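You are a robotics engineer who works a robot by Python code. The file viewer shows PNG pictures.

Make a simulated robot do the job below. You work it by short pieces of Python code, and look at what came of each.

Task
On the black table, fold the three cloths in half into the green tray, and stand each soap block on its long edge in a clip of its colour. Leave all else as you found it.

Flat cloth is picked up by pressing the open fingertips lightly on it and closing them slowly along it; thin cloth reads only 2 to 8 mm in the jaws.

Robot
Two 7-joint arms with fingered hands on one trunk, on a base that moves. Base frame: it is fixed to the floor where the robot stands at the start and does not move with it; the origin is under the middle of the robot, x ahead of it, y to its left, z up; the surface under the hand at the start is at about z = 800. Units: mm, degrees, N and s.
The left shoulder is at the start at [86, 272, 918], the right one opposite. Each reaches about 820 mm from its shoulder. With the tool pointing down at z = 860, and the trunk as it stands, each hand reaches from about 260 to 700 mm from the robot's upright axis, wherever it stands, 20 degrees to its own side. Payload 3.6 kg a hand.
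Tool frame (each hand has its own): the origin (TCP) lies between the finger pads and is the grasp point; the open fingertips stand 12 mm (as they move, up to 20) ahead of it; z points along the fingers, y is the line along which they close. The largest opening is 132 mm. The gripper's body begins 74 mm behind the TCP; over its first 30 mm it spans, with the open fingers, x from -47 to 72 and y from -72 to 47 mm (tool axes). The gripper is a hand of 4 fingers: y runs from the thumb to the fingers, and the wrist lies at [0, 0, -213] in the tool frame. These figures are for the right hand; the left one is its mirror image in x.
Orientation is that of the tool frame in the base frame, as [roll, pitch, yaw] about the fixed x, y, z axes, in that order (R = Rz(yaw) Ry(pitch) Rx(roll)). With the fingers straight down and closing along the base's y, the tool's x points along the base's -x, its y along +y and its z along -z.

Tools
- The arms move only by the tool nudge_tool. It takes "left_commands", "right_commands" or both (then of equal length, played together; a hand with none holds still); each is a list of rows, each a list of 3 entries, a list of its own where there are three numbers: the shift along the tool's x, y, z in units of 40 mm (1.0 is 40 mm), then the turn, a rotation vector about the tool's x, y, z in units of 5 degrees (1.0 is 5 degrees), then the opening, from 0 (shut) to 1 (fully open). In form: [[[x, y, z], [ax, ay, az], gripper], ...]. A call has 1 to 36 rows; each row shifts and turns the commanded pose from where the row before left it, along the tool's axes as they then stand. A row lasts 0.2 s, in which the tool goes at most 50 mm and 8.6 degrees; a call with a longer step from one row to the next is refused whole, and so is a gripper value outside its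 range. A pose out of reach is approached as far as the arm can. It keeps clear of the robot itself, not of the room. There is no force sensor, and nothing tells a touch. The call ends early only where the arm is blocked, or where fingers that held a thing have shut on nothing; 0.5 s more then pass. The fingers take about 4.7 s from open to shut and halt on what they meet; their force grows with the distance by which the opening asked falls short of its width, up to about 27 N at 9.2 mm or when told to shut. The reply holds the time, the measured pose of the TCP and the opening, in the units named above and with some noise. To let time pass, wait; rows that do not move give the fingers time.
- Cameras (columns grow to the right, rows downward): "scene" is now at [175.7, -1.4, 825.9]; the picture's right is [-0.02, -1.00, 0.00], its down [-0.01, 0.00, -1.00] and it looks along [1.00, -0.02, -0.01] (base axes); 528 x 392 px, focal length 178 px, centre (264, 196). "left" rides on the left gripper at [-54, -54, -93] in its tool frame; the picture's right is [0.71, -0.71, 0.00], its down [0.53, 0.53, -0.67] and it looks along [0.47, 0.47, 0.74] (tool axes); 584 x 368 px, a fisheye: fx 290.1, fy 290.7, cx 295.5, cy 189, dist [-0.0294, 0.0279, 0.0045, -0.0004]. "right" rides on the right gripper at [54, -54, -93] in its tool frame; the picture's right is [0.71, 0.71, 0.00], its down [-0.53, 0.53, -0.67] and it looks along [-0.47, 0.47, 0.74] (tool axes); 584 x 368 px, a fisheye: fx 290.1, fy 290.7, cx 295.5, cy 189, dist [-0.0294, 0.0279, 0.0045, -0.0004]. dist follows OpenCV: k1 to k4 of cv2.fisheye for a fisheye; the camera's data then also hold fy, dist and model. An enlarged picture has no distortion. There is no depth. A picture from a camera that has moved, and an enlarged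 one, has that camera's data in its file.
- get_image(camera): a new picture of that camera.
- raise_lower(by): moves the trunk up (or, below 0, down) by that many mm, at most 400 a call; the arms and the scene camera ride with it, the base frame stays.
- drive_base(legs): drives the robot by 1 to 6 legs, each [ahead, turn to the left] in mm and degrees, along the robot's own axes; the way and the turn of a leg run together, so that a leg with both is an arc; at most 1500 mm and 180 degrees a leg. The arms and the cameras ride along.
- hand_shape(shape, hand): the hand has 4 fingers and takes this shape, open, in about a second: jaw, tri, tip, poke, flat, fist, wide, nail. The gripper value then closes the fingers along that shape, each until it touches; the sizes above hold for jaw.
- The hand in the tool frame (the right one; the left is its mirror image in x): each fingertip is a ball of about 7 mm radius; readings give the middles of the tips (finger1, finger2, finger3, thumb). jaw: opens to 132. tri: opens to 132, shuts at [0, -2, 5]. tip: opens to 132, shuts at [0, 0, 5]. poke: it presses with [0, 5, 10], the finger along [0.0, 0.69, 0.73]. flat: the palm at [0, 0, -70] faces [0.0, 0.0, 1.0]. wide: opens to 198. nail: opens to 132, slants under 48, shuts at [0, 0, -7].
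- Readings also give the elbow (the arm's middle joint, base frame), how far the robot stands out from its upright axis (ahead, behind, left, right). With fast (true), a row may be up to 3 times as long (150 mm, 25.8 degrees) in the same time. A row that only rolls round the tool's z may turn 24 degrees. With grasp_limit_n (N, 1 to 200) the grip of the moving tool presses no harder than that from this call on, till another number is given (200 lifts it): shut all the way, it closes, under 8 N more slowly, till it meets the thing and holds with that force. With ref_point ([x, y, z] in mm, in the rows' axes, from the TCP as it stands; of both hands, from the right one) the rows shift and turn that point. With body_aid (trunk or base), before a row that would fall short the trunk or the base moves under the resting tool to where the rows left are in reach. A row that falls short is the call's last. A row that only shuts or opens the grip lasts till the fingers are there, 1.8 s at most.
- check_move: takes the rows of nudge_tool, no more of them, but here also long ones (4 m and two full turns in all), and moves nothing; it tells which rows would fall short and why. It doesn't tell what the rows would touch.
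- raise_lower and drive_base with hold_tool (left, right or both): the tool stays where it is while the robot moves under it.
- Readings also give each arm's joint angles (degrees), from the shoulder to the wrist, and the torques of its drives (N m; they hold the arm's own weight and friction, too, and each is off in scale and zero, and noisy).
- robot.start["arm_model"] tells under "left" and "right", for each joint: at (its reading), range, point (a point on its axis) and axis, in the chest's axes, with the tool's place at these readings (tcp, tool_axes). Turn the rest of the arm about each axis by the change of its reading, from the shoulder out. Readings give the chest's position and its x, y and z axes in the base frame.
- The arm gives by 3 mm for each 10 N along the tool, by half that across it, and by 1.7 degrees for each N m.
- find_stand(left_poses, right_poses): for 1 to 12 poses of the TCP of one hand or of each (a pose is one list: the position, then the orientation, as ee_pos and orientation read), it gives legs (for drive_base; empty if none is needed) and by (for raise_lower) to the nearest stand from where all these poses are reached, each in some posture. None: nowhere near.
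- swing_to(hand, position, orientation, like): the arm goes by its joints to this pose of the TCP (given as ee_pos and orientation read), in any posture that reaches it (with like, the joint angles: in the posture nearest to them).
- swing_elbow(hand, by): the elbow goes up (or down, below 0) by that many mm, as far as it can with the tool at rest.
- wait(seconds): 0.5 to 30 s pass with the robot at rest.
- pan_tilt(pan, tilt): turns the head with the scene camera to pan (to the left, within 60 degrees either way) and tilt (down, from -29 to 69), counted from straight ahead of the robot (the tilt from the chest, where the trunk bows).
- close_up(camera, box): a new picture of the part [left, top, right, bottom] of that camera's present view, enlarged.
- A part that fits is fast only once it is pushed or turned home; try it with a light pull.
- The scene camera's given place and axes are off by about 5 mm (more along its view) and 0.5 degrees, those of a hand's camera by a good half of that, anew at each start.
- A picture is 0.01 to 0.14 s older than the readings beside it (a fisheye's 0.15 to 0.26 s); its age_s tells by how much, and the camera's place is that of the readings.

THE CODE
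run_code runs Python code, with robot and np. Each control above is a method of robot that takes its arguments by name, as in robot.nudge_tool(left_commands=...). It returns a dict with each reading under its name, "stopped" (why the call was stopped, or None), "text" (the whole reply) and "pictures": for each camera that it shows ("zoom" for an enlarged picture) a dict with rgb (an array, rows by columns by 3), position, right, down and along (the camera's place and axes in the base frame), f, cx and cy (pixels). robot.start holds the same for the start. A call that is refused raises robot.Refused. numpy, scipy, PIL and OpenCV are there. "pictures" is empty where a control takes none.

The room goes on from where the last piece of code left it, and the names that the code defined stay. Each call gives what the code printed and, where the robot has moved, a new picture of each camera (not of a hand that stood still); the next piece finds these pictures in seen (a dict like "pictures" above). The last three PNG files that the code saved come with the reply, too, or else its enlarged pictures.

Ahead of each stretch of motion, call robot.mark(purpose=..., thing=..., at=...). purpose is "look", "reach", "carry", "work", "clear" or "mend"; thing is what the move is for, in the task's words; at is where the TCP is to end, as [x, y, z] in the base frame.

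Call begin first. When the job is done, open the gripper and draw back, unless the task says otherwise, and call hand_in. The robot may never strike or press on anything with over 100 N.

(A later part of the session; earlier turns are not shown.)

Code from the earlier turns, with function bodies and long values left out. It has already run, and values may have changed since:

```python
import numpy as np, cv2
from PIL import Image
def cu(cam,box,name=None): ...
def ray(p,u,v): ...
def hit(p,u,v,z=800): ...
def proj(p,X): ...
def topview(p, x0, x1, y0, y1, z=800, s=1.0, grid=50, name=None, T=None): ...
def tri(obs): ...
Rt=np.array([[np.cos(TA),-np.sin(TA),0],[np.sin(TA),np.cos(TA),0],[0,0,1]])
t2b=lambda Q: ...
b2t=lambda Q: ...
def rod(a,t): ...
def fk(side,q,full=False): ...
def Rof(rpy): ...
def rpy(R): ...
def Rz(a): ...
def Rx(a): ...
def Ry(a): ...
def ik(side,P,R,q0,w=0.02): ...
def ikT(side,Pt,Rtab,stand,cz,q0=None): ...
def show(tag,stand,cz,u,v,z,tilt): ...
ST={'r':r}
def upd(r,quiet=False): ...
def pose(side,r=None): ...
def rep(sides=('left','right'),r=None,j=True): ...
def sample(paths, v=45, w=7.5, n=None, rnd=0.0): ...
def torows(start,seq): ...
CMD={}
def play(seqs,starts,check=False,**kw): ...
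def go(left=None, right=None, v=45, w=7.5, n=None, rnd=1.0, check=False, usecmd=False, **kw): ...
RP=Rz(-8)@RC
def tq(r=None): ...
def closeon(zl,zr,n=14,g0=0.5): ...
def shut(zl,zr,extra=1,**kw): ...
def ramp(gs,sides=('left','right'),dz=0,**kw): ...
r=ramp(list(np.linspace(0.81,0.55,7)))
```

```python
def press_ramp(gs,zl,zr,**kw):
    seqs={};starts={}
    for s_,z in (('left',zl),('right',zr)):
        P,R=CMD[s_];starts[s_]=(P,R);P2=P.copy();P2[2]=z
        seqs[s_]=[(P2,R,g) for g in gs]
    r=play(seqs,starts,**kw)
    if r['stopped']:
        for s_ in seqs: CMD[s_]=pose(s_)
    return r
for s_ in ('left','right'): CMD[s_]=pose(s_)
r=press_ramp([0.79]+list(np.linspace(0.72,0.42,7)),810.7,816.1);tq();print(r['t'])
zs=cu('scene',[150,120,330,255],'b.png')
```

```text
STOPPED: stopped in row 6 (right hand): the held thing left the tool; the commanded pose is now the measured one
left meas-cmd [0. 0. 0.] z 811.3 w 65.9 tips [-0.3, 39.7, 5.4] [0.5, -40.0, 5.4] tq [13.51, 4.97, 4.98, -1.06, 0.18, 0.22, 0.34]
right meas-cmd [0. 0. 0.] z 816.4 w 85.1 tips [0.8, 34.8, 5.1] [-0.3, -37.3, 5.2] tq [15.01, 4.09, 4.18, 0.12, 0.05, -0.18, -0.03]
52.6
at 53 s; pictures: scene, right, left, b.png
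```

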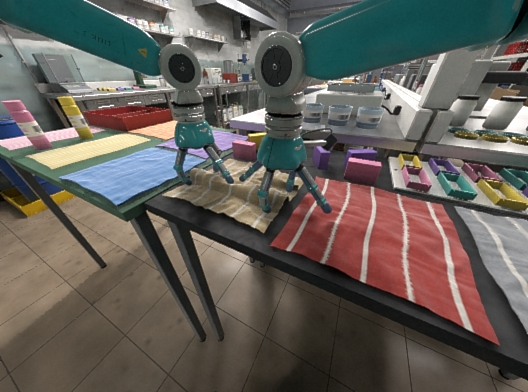

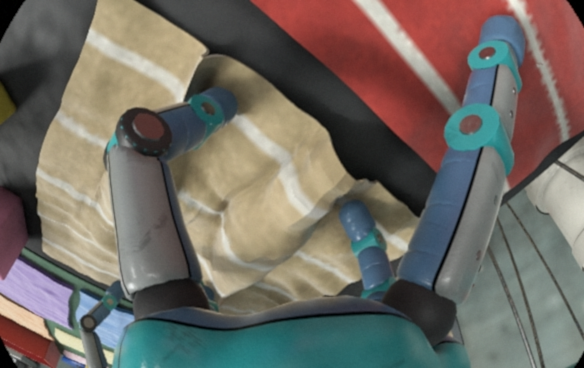

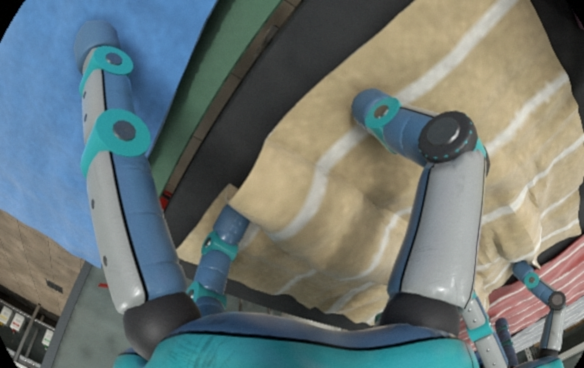

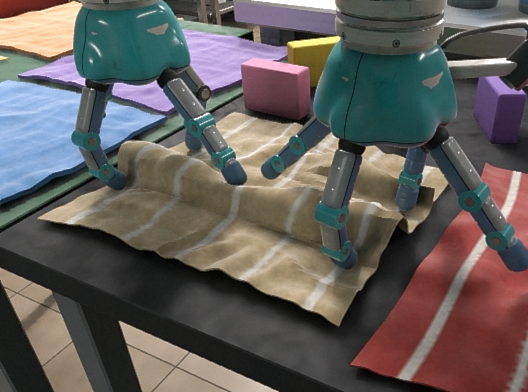

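```python
def finish_close(g0,zl,zr,step=0.05,maxn=6):
    g=g0
    for k in range(maxn):
        gs=[min(1,g+0.03)]+list(np.arange(g-step,0,-step))+[0.0]
        r=press_ramp(gs,zl,zr)
        w=[np.linalg.norm(np.subtract(r[s_+'_fingertips'][1],r[s_+'_fingertips'][3]))-14 for s_ in ('left','right')]
        print(r['t'],np.round(w,1),r['left_grip_width'],r['right_grip_width'])
        if not r['stopped']: break
        g=max(w)/132
        if g<0.08: break
    return r
r=press_ramp([0.52]+list(np.linspace(0.45,0,10)),810.8,816.1);tq();print(r['t'])
zs=cu('scene',[150,120,330,255],'b.png')
```

```text
STOPPED: stopped in row 4 (right hand): the held thing left the tool; the commanded pose is now the measured one
left meas-cmd [0. 0. 0.] z 810.6 w 42.9 tips [0.5, 25.9, 4.9] [1.3, -27.6, 5.0] tq [13.87, 5.54, 4.96, -0.76, 0.21, 0.23, 0.39]
right meas-cmd [0. 0. 0.] z 816.3 w 45.5 tips [-1.0, 28.1, 5.2] [-0.1, -29.0, 5.2] tq [15.25, 3.99, 4.42, -0.22, 0.06, -0.16, -0.07]
55.5
at 56 s; pictures: scene, right, left, b.png
```

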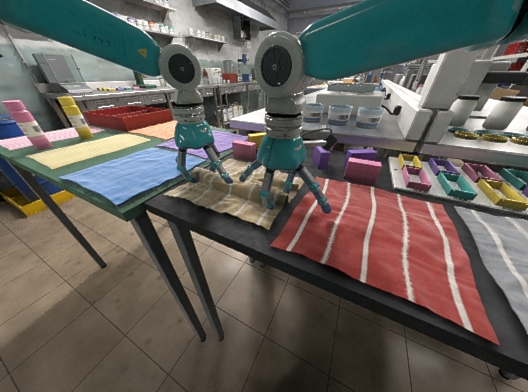

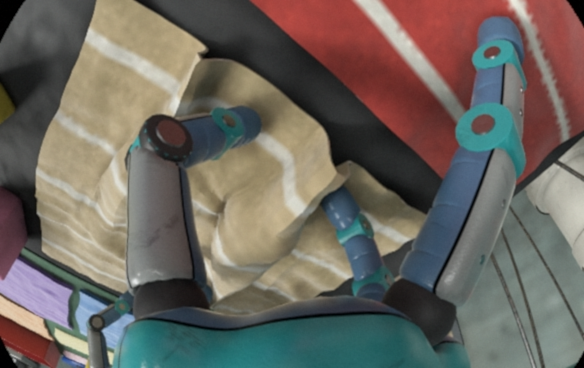

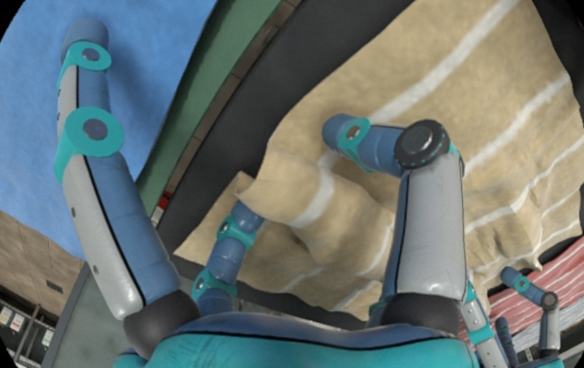

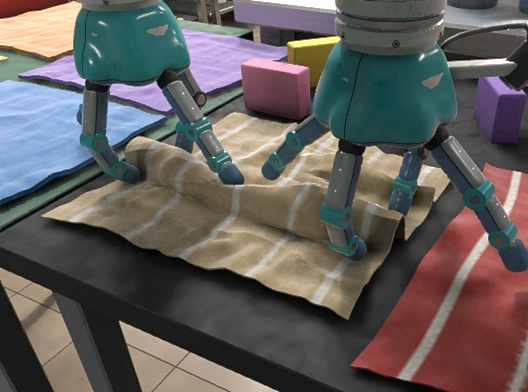

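```python
r=finish_close(0.34,810.6,816.1,maxn=4);tq()
zs=cu('scene',[150,120,330,255],'b.png')
```

```text
STOPPED: stopped in row 4 (left hand): the held thing left the tool; the commanded pose is now the measured one
57.5 [22.   1.1] 24.1 8.1
60.1 [-1.3 -0.7] 15.2 15.2
left meas-cmd [-0.1  0.1  0. ] z 810.6 w 15.2 tips [1.1, 5.8, 0.9] [0.5, -6.9, 0.9] tq [13.95, 5.72, 5.14, -1.06, 0.17, 0.21, 0.38]
right meas-cmd [ 0.  -0.1  0.1] z 816.2 w 15.2 tips [0.6, 6.2, -0.2] [0.5, -7.0, 1.3] tq [15.35, 3.92, 4.24, -0.24, 0.01, -0.13, -0.09]
at 60 s; pictures: scene, right, left, b.png
```

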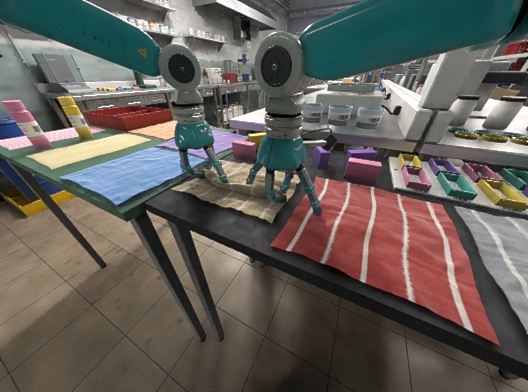

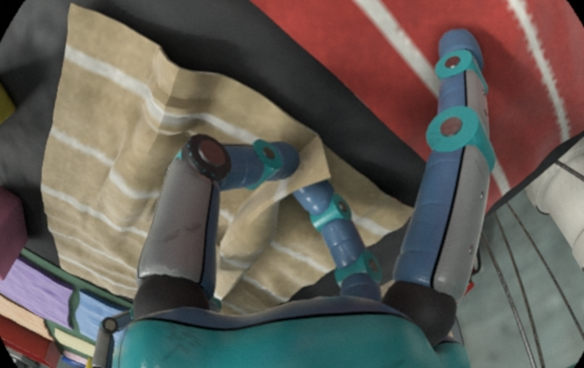

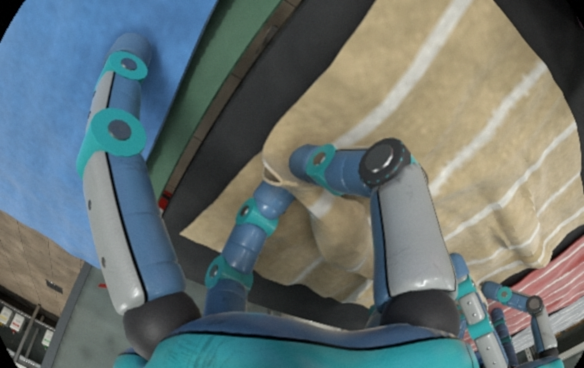

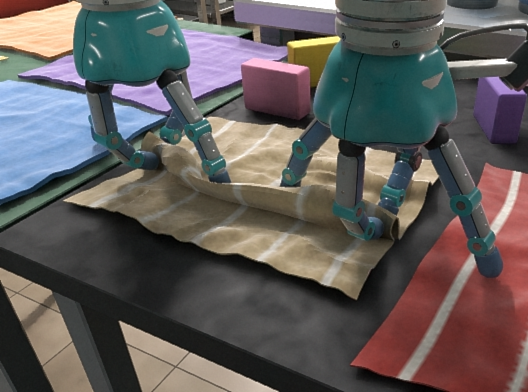

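```python
print(r['left_fingertips'],r['right_fingertips']);rep()
B=dict(seen)
a=topview(B['left'],300,600,110,440,z=803,s=1.5,grid=25,T=t2b)
b=topview(B['right'],300,600,110,440,z=808,s=1.5,grid=25,T=t2b)
c=topview(zs,300,600,110,440,z=806,s=1.5,grid=25,T=t2b)
Image.fromarray(np.hstack([a,b,c])).save('a.png')
z=cu('right',[180,80,400,260],'b.png')
z=cu('left',[190,80,410,260],'c.png')
```

```text
[[-78.2, -0.1, 1.9], [1.1, 5.8, 0.9], [78.1, 0.0, 1.5], [0.5, -6.9, 0.9]] [[82.0, 0.1, 1.8], [0.6, 6.2, -0.2], [-80.4, 0.1, 1.9], [0.5, -7.0, 1.3]]
left T [431.5 371.7 810.6] rpyT [-179.9    0.   -97.9] w 15.2 ('q', [80.1, 50.9, -91.6, 85.6, -88.4, 67.5, 27.4])
right T [426.4 167.4 816.2] rpyT [180.    0.  -98.3] w 15.2 ('q', [86.4, 8.6, -84.9, 65.9, 87.2, -76.6, -82.5])
t 60.1 base T [-0.8 -0.7] 15.2 chest [8.4, -0.0, 1130.0]
at 60 s; pictures: a.png, b.png, c.png
```

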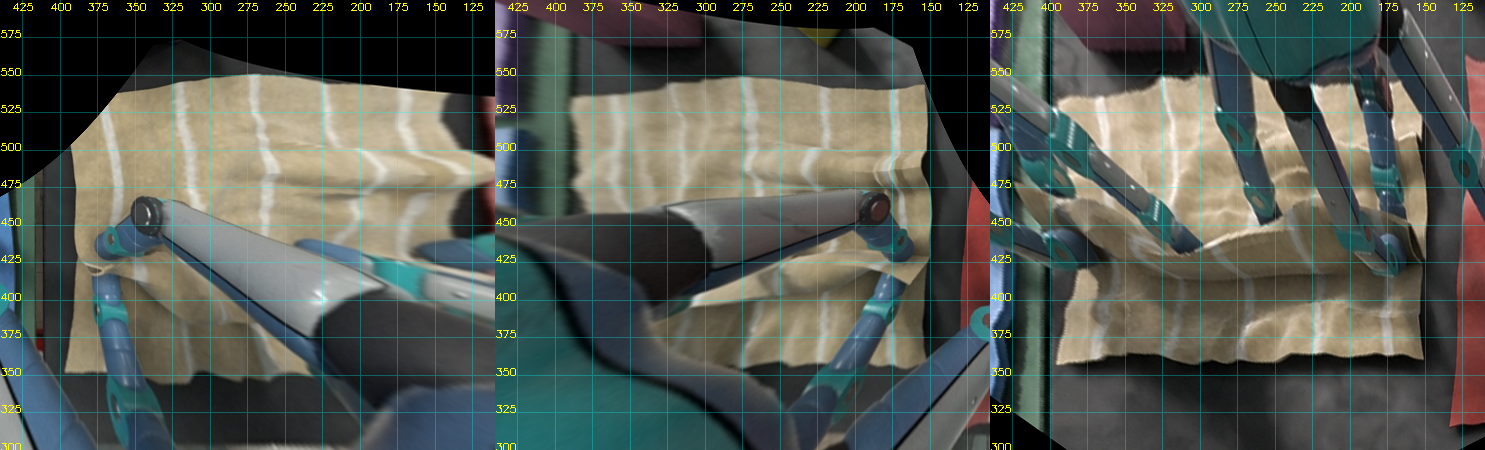

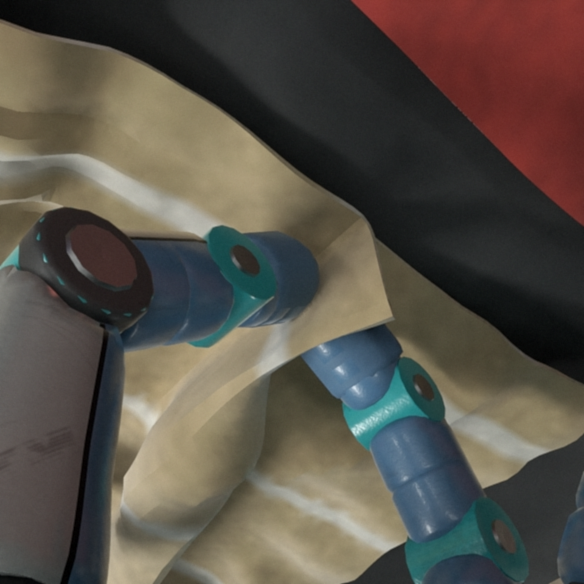

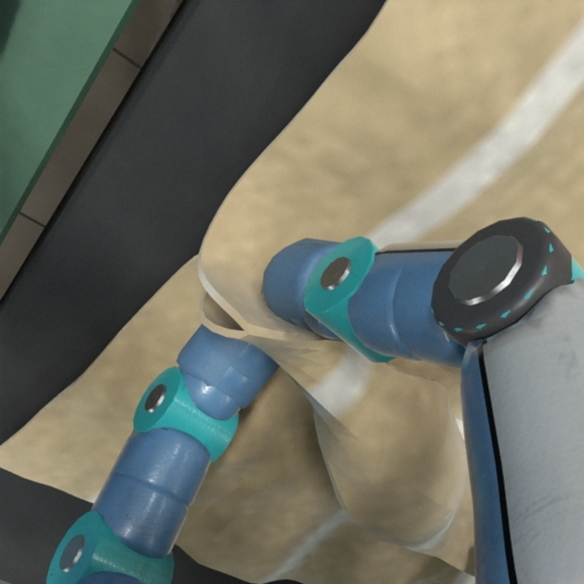

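```python
robot.mark(purpose="mend", thing="tan cloth", at=t2b([430,270,813]).tolist())
for s_ in ('left','right'): CMD[s_]=pose(s_)
r=press_ramp([0.15,0.28,0.4],810.5,816.0);tq()
def views(u0,u1,v0,v1,box,name='a.png',s=1.5):
    B={c:robot.get_image(camera=c)['pictures'][c] for c in ('left','right')}
    zs=cu('scene',box,'b.png')
    ims=[topview(B['left'],u0,u1,v0,v1,z=802,s=s,grid=25,T=t2b),topview(B['right'],u0,u1,v0,v1,z=808,s=s,grid=25,T=t2b),topview(zs,u0,u1,v0,v1,z=806,s=s,grid=25,T=t2b)]
    Image.fromarray(np.hstack(ims)).save(name)
    return B,zs
B,zs=views(290,600,110,440,[150,120,330,255])
```

```text
left meas-cmd [ 0.3 -0.   0.7] z 811.2 w 51.1 tips [0.9, 31.4, 5.2] [0.5, -32.6, 6.1] tq [13.06, 5.24, 4.35, -0.81, 0.25, 0.4, 0.39]
right meas-cmd [ 0.2 -0.   0.7] z 816.7 w 52.9 tips [0.4, 32.5, 5.3] [-0.4, -34.9, 4.8] tq [14.34, 4.01, 3.8, 0.05, 0.15, -0.16, -0.11]
at 64 s; pictures: scene, right, left, b.png, a.png
```

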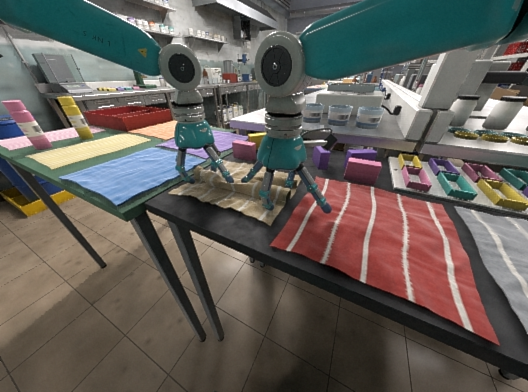

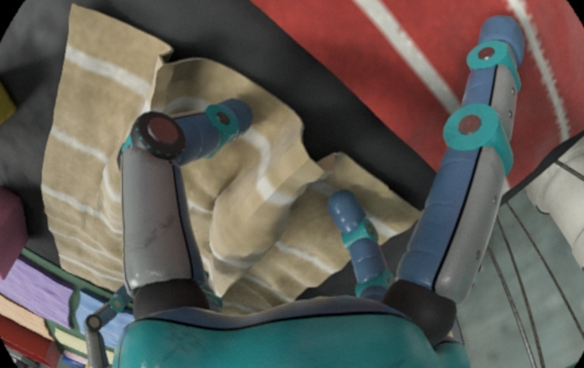

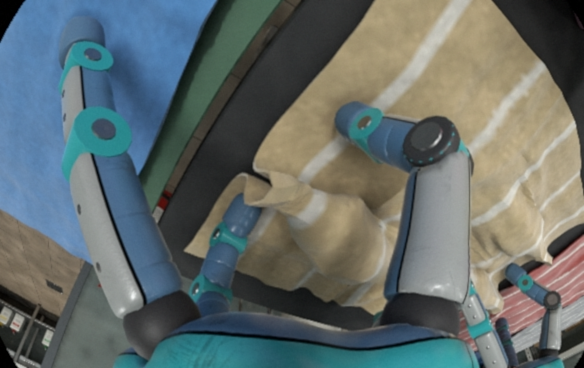

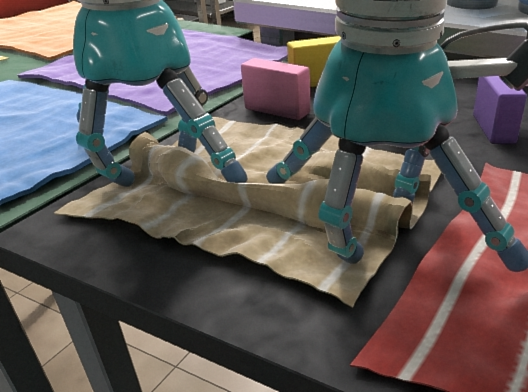

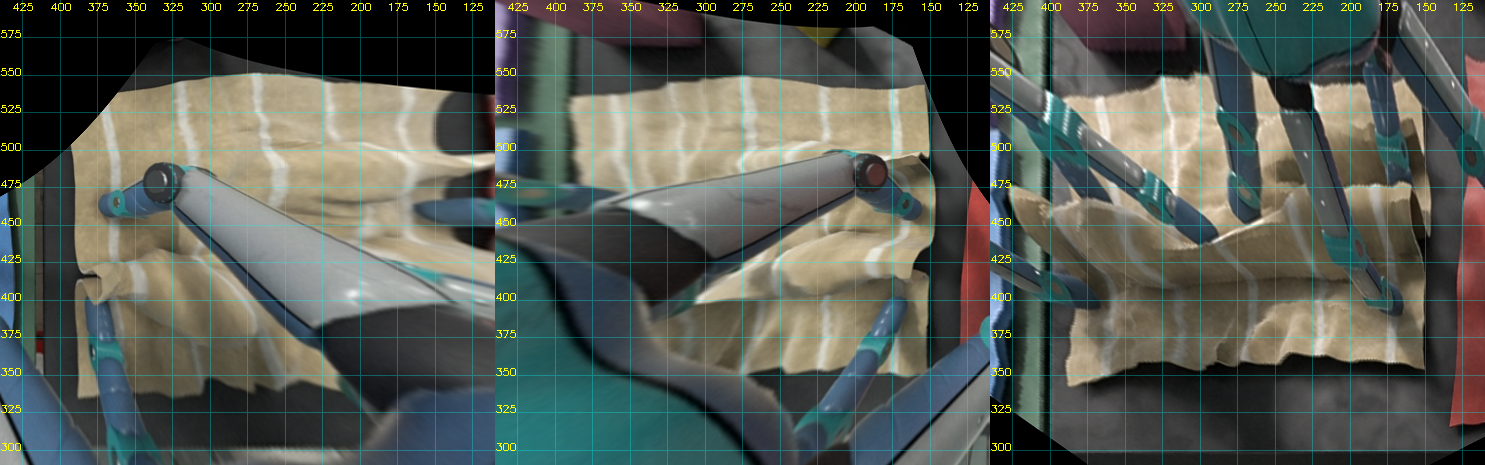

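```python
r=press_ramp([0.42]+list(np.linspace(0.5,1.0,6)),808.8,814.3);tq()
B,zs=views(290,600,110,440,[150,120,330,255])
```

```text
left meas-cmd [ 0.7 -0.1  1.4] z 810.2 w 132.1 tips [0.4, 72.3, 5.6] [-0.2, -73.8, 5.2] tq [12.41, 5.15, 3.97, -0.71, 0.18, 0.09, 0.46]
right meas-cmd [-0.3 -0.1  0.8] z 815.1 w 131.7 tips [-0.1, 76.0, 5.3] [0.3, -73.4, 5.0] tq [14.55, 3.79, 3.72, -0.6, -0.29, 0.02, -0.15]
at 68 s; pictures: scene, right, left, b.png, a.png
```

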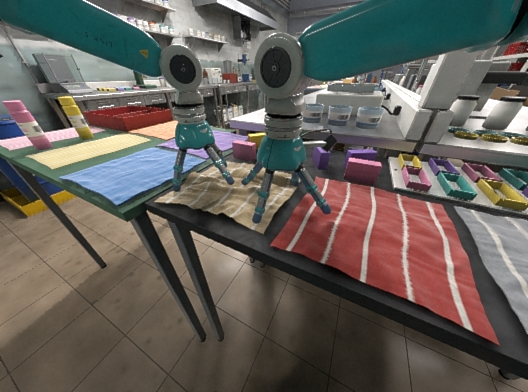

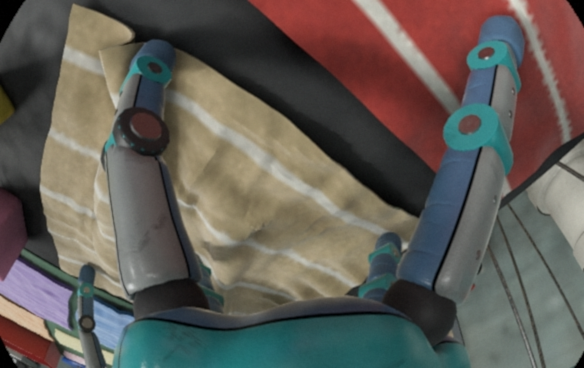

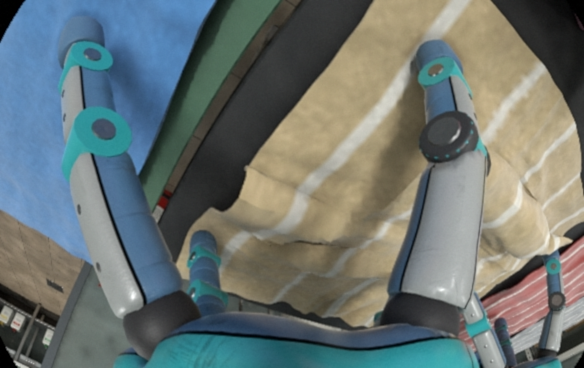

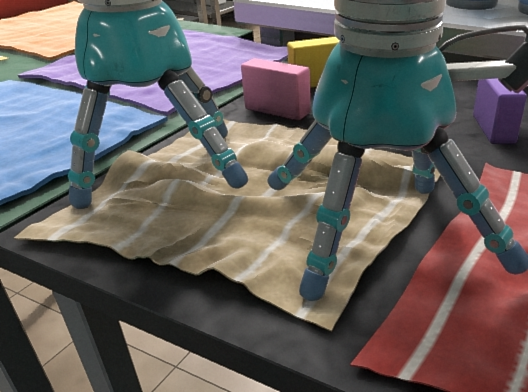

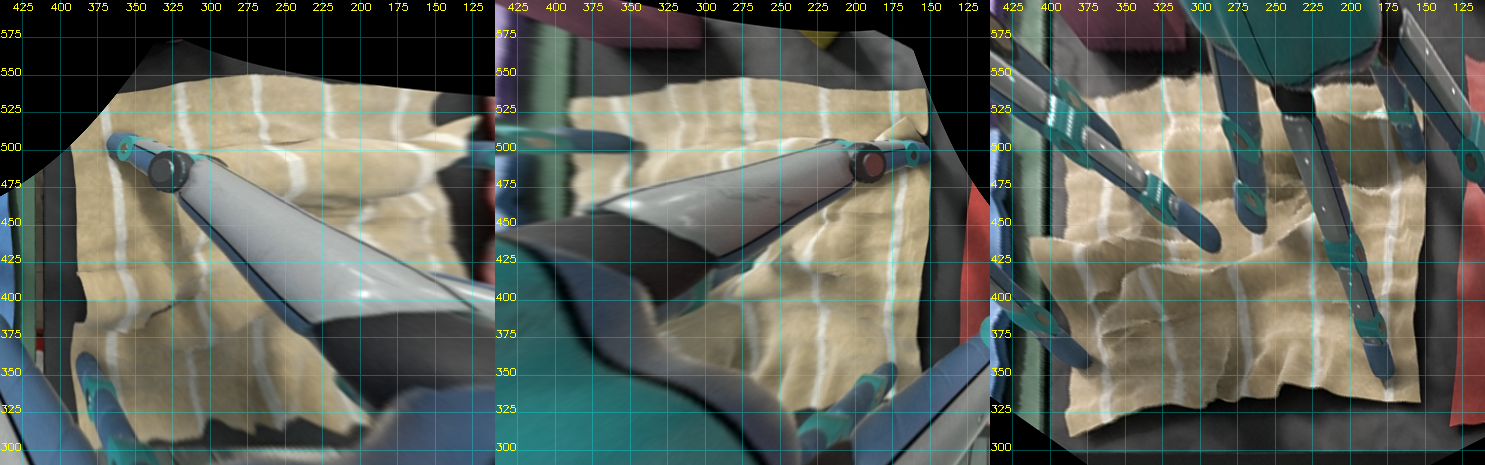

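```python
ZC={'left':811.0,'right':816.6}
gsp=lambda span:(span-14)/132
def span(s_,r=None):
    r=r or ST['r'];f=r[s_+'_fingertips'];return f[1][1]-f[3][1]
r=go(left=[([431.5,372,824],RP,1.0)],right=[([426,168,831],RP,1.0)],n=2)
seqs=sample({'left':[(*pose('left'),1.0),(t2b([420.5,371,826]),Rt@RP,gsp(65))],'right':[(*pose('right'),1.0),(t2b([450.5,171,832]),Rt@RP,gsp(85))]},n=14)
r=play(seqs,{s_:pose(s_) for s_ in seqs});tq()
r=go(left=[([420.5,371,ZC['left']-1.5],RP,gsp(65))],right=[([450.5,171,ZC['right']-1.5],RP,gsp(85))],n=5);tq()
B,zs=views(290,600,110,440,[150,120,330,255])
```

```text
left meas-cmd [ 0.4 -1.3 -0.3] z 825.7 w 50.7 tips [0.0, 33.1, 5.7] [0.2, -31.9, 5.5] tq [13.53, 4.98, 5.2, -0.87, 0.17, 0.2, 0.43]
right meas-cmd [-0.1  0.1  0.8] z 832.8 w 71.0 tips [0.3, 42.4, 5.0] [0.2, -43.5, 5.4] tq [15.83, 4.75, 4.12, -0.16, -0.01, -0.14, -0.12]
left meas-cmd [-0.4  0.1  2. ] z 811.5 w 50.7 tips [0.0, 31.8, 4.3] [0.2, -31.9, 5.5] tq [13.1, 4.64, 4.5, -1.12, 0.23, 0.1, 0.35]
right meas-cmd [ 0.2 -0.2  1. ] z 816.1 w 71.0 tips [0.7, 40.7, 5.2] [0.2, -43.5, 5.4] tq [13.78, 3.98, 3.42, -0.34, 0.04, -0.12, -0.07]
at 74 s; pictures: scene, right, left, b.png, a.png
```

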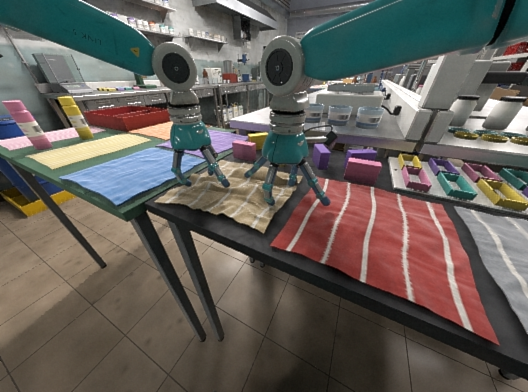

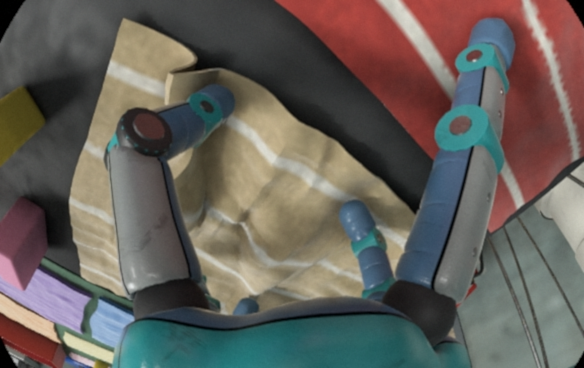

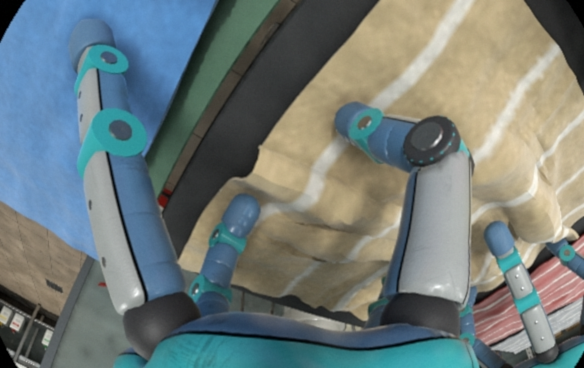

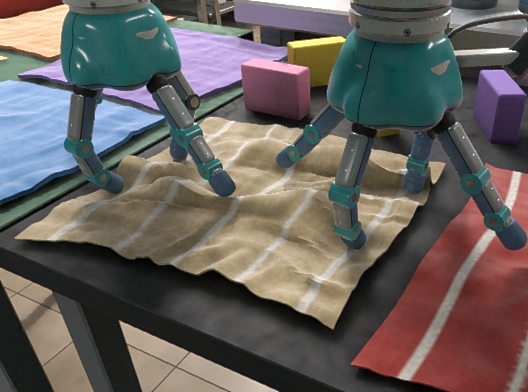

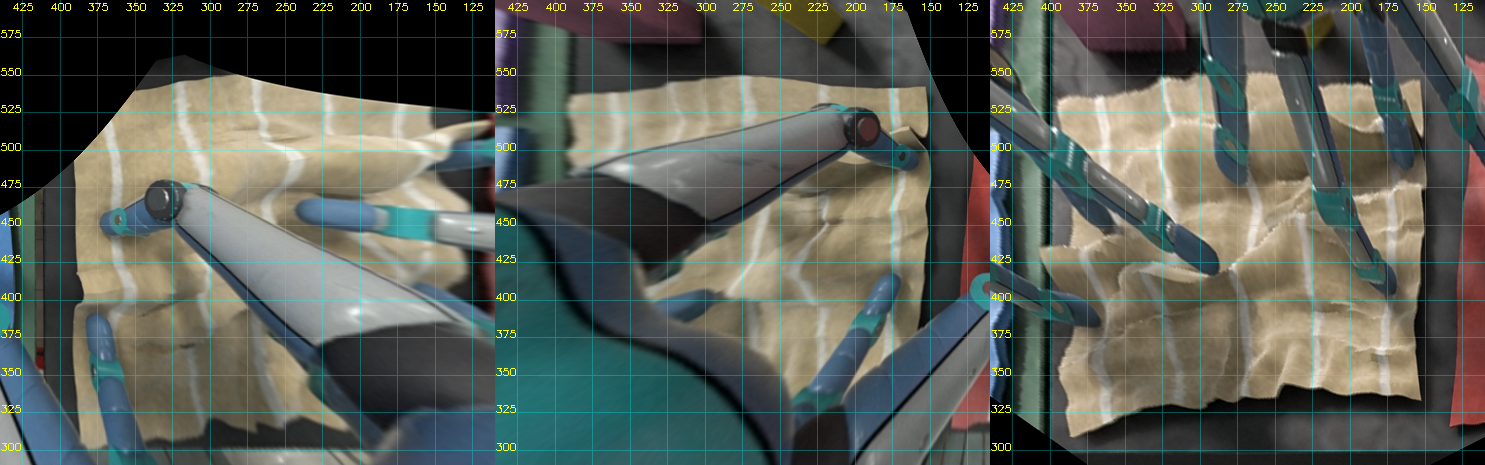

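```python
RQ=Ry(1.2)@RP
def drawin(th,end,press=1.3,rate=4.0,maxcalls=8,Rq=None):
    # th: side -> (u,v) of the far fingertip (table frame); end: side -> span to end at
    Rq=RQ if Rq is None else Rq
    for k in range(maxcalls):
        sp={s_:span(s_) for s_ in th}
        n=int(np.ceil(max(sp[s_]-end[s_] for s_ in th)/rate))
        if k and n<1: break
        n=max(n,1)
        seqs={};starts={}
        for s_ in th:
            starts[s_]=CMD[s_];o=[]
            for i in range(0,n+1):
                s=sp[s_]+(min(end[s_],sp[s_])-sp[s_])*i/n
                P=np.array([*th[s_],0.])+Rq[:,1]*s/2;P[2]=ZC[s_]-press
                o.append((t2b(P),Rt@Rq,max(0,gsp(s+(2 if i==0 else 0)))))
            seqs[s_]=o
        r=play(seqs,starts)
        print(r['t'],[round(span(s_),1) for s_ in th],[r[s_+'_grip_width'] for s_ in th])
        if not r['stopped']: break
        for s_ in th: CMD[s_]=pose(s_)
    return r
TH={'left':(452.7,366.5),'right':(492.6,165)}
robot.mark(purpose="work", thing="tan cloth", at=t2b([465,266,813]).tolist())
r=drawin(TH,{'left':42,'right':52});tq()
B,zs=views(290,600,110,440,[150,120,330,255])
```

```text
STOPPED: stopped in row 10 (left hand): the held thing left the tool; the commanded pose is now the measured one
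77.3 [41.4, 50.0] [28.5, 37.7]
left meas-cmd [0. 0. 0.] z 811.2 w 28.5 tips [0.9, 20.9, 5.2] [0.1, -20.5, 4.7] tq [13.46, 5.22, 4.77, -0.87, 0.15, -0.01, 0.4]
right meas-cmd [0. 0. 0.] z 816.1 w 37.7 tips [0.3, 25.2, 4.6] [-0.2, -24.8, 5.4] tq [14.9, 3.5, 3.93, -0.28, 0.12, -0.19, -0.15]
at 77 s; pictures: scene, right, left, b.png, a.png
```

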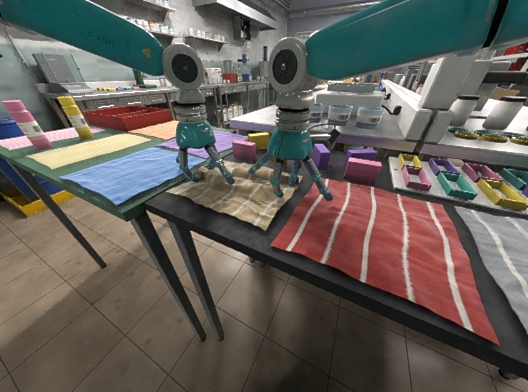

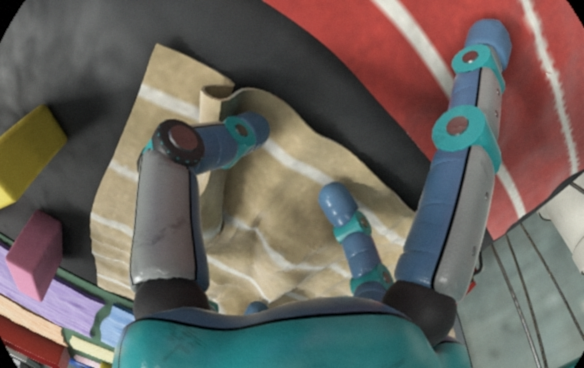

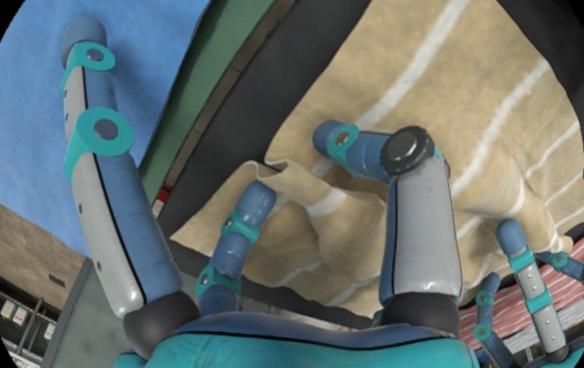

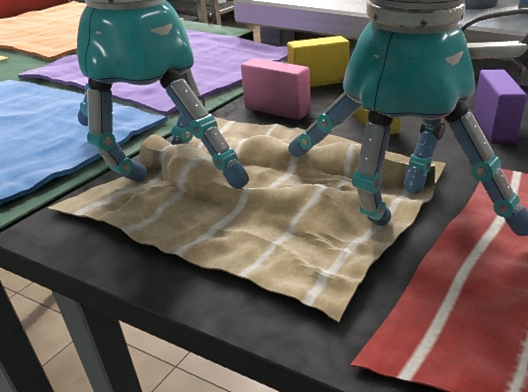

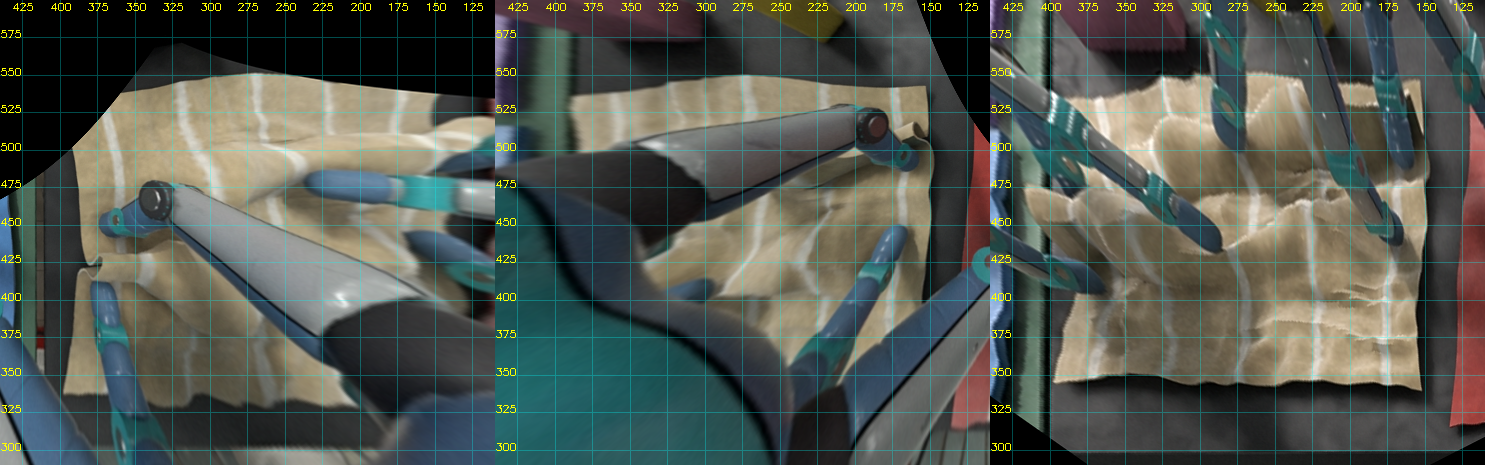

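```python
robot.mark(purpose="mend", thing="tan cloth", at=t2b([428,168,816]).tolist())
P=b2t(pose('right')[0]);g=gsp(span('right')+2);print(P,g)
CMD['right']=pose('right')
r=go(right=[([P[0]-1,P[1],814.3],RQ,g),([P[0]-42,P[1],814.3],RQ,g)],v=7,rnd=0,usecmd=True);tq()
B,zs=views(280,590,110,440,[150,120,330,255])
```

```text
[468.2 168.2 816.1] 0.2878787878787879
left meas-cmd [ 0.  -0.1  0. ] z 811.2 w 28.5 tips [-0.4, 20.3, 5.4] [0.1, -20.5, 4.7] tq [13.37, 4.68, 4.55, -0.93, 0.21, 0.15, 0.4]
right meas-cmd [0.8 0.5 1.8] z 816.1 w 39.2 tips [0.9, 25.7, 4.8] [0.3, -23.7, 4.4] tq [13.94, 3.51, 3.79, -0.24, 0.1, -0.27, -0.1]
at 80 s; pictures: scene, right, b.png, a.png
```

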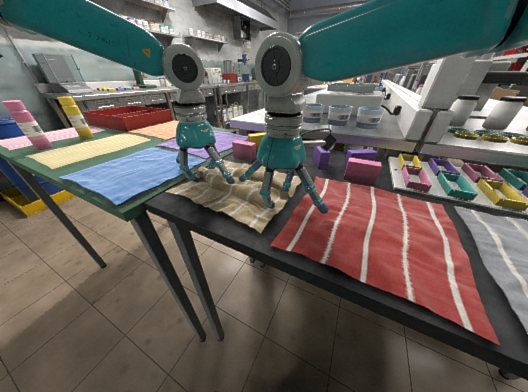

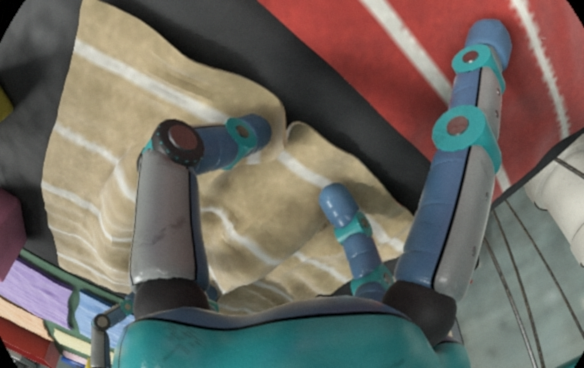

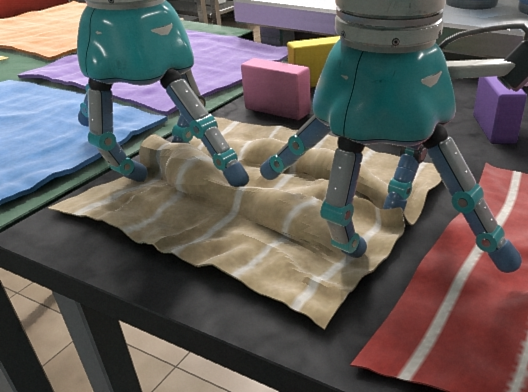

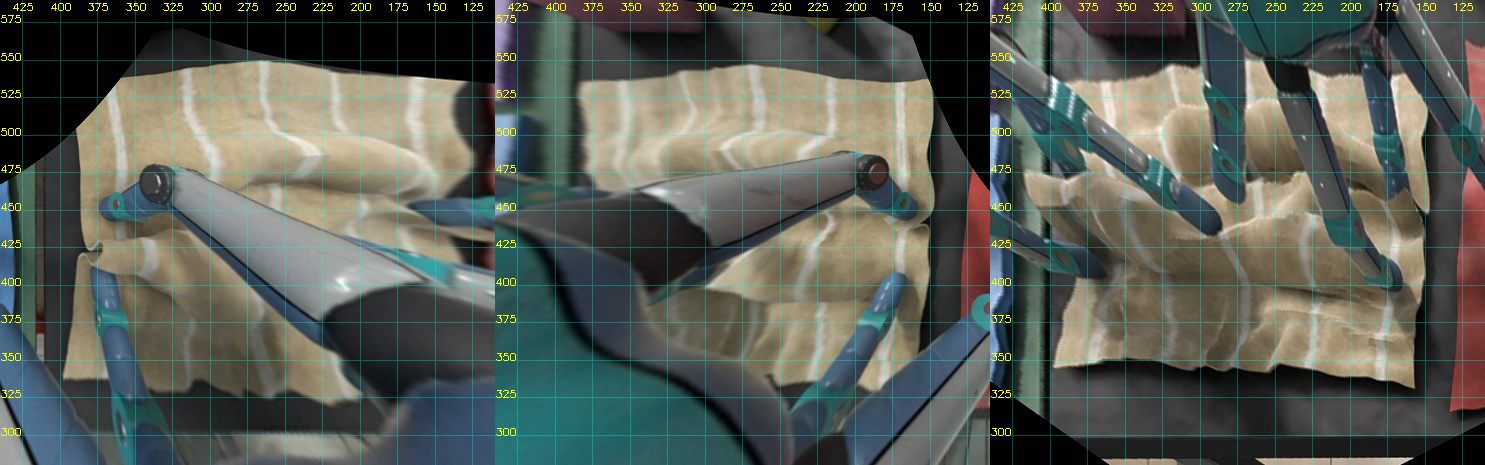

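```python
z=cu('right',[190,60,400,250],'a.png')
z=cu('scene',[250,160,320,225],'b.png')
z=cu('left',[430,180,584,330],'c.png')
```

```text
at 80 s; pictures: a.png, b.png, c.png
```

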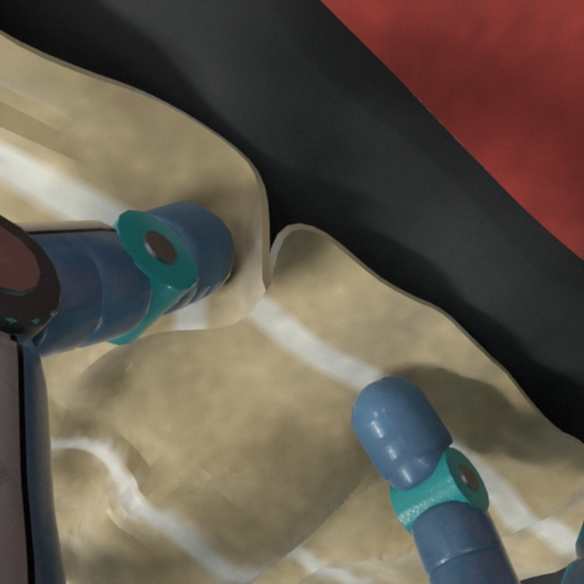

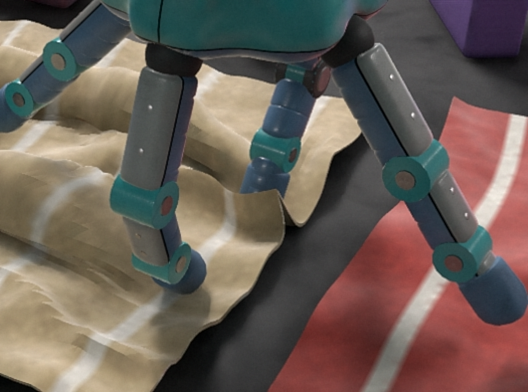

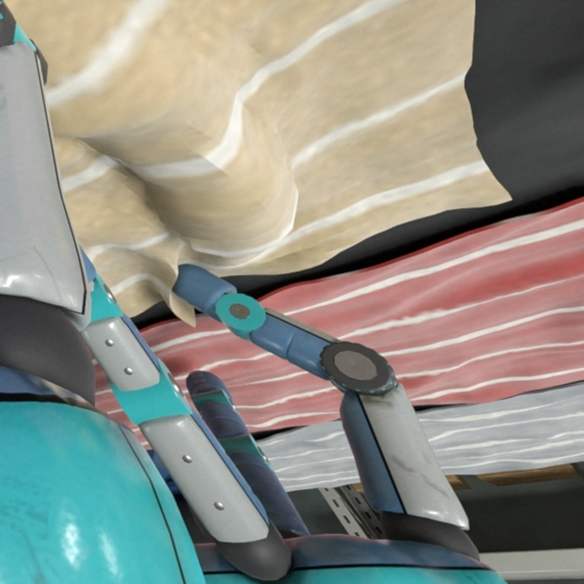

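```python
robot.mark(purpose="work", thing="tan cloth", at=t2b([445,266,813]).tolist())
def thumbT(s_):
    P,R=pose(s_);return b2t(P+R@np.array(ST['r'][s_+'_fingertips'][3]))[:2]
TH={s_:tuple(thumbT(s_)) for s_ in ('left','right')};print(TH)
CMD['left']=pose('left')
r=drawin(TH,{'left':14,'right':14},press=1.0,maxcalls=4);tq()
B,zs=views(290,600,110,440,[150,120,330,255])
```

```text
{'left': (np.float64(451.2472970743754), np.float64(366.95782545424686)), 'right': (np.float64(450.3049012313074), np.float64(165.08438730232007))}
82.2 [12.9, 9.2] [12.9, 0.0]
left meas-cmd [ 0.1 -0.6  1. ] z 811.0 w 12.9 tips [-0.1, 5.0, 1.4] [-0.1, -7.9, 3.0] tq [13.43, 4.61, 4.31, -1.19, 0.07, 0.09, 0.35]
right meas-cmd [1.1 0.8 3.4] z 819.0 w 0.0 tips [-0.1, 3.9, 6.6] [-0.2, -5.3, 8.0] tq [12.19, 3.32, 2.06, -0.12, 0.11, -0.17, -0.04]
at 82 s; pictures: scene, right, left, b.png, a.png
```

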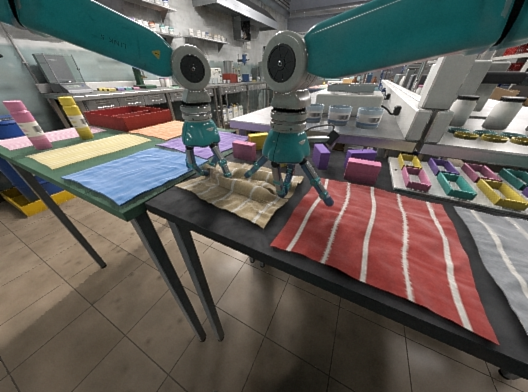

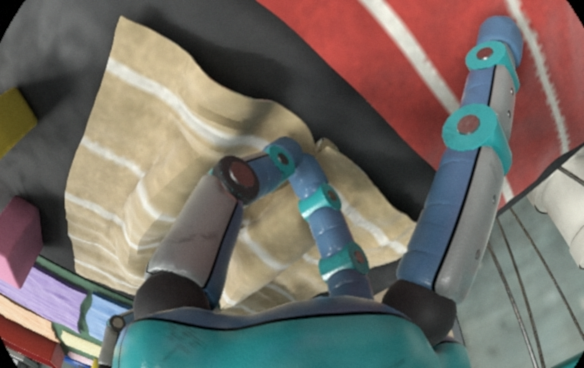

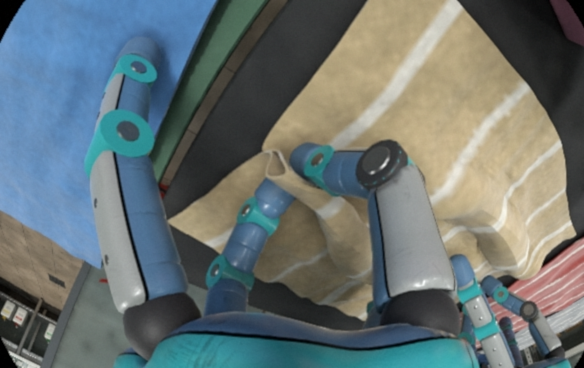

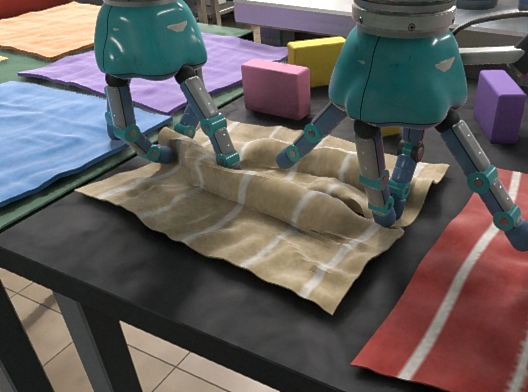

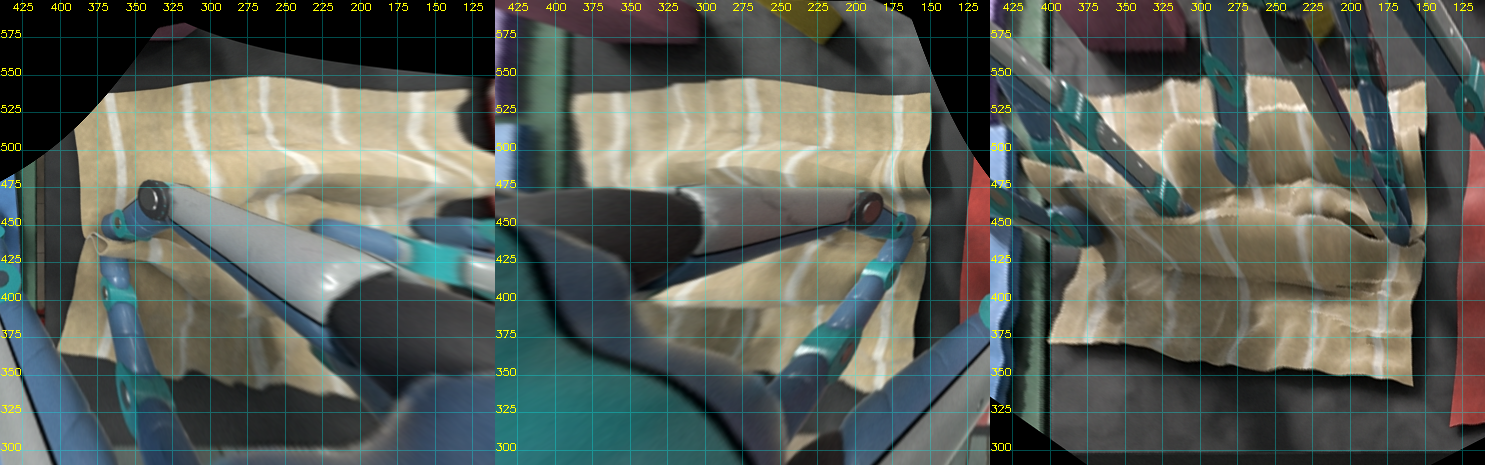

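```python
robot.mark(purpose="mend", thing="tan cloth", at=t2b([443,172,832]).tolist())
PL=b2t(pose('left')[0])
seqs={'left':[],'right':[]}
for i in range(12):
    a=min(1,(i+1)/9);b=min(1,(i+1)/3)
    seqs['left'].append((t2b([PL[0],PL[1],810+38*a]),Rt@RQ,0.0))
    seqs['right'].append((t2b([444,166+8*b,815.6+17*b]),Rt@RQ,0.0 if i<2 else gsp(72)))
r=play(seqs,dict(CMD));tq()
B,zs=views(290,600,110,440,[150,120,330,255])
```

```text
left meas-cmd [ 0.3  0.5 -0.6] z 847.4 w 12.9 tips [-0.1, 5.0, 1.4] [-0.1, -7.9, 3.0] tq [14.34, 4.95, 5.09, -1.24, 0.18, 0.2, 0.37]
right meas-cmd [0.2 0.4 0.6] z 833.2 w 58.5 tips [0.2, 35.0, 4.6] [0.0, -36.0, 4.7] tq [15.59, 3.99, 3.99, 0.1, 0.03, -0.11, -0.06]
at 85 s; pictures: scene, right, left, b.png, a.png
```

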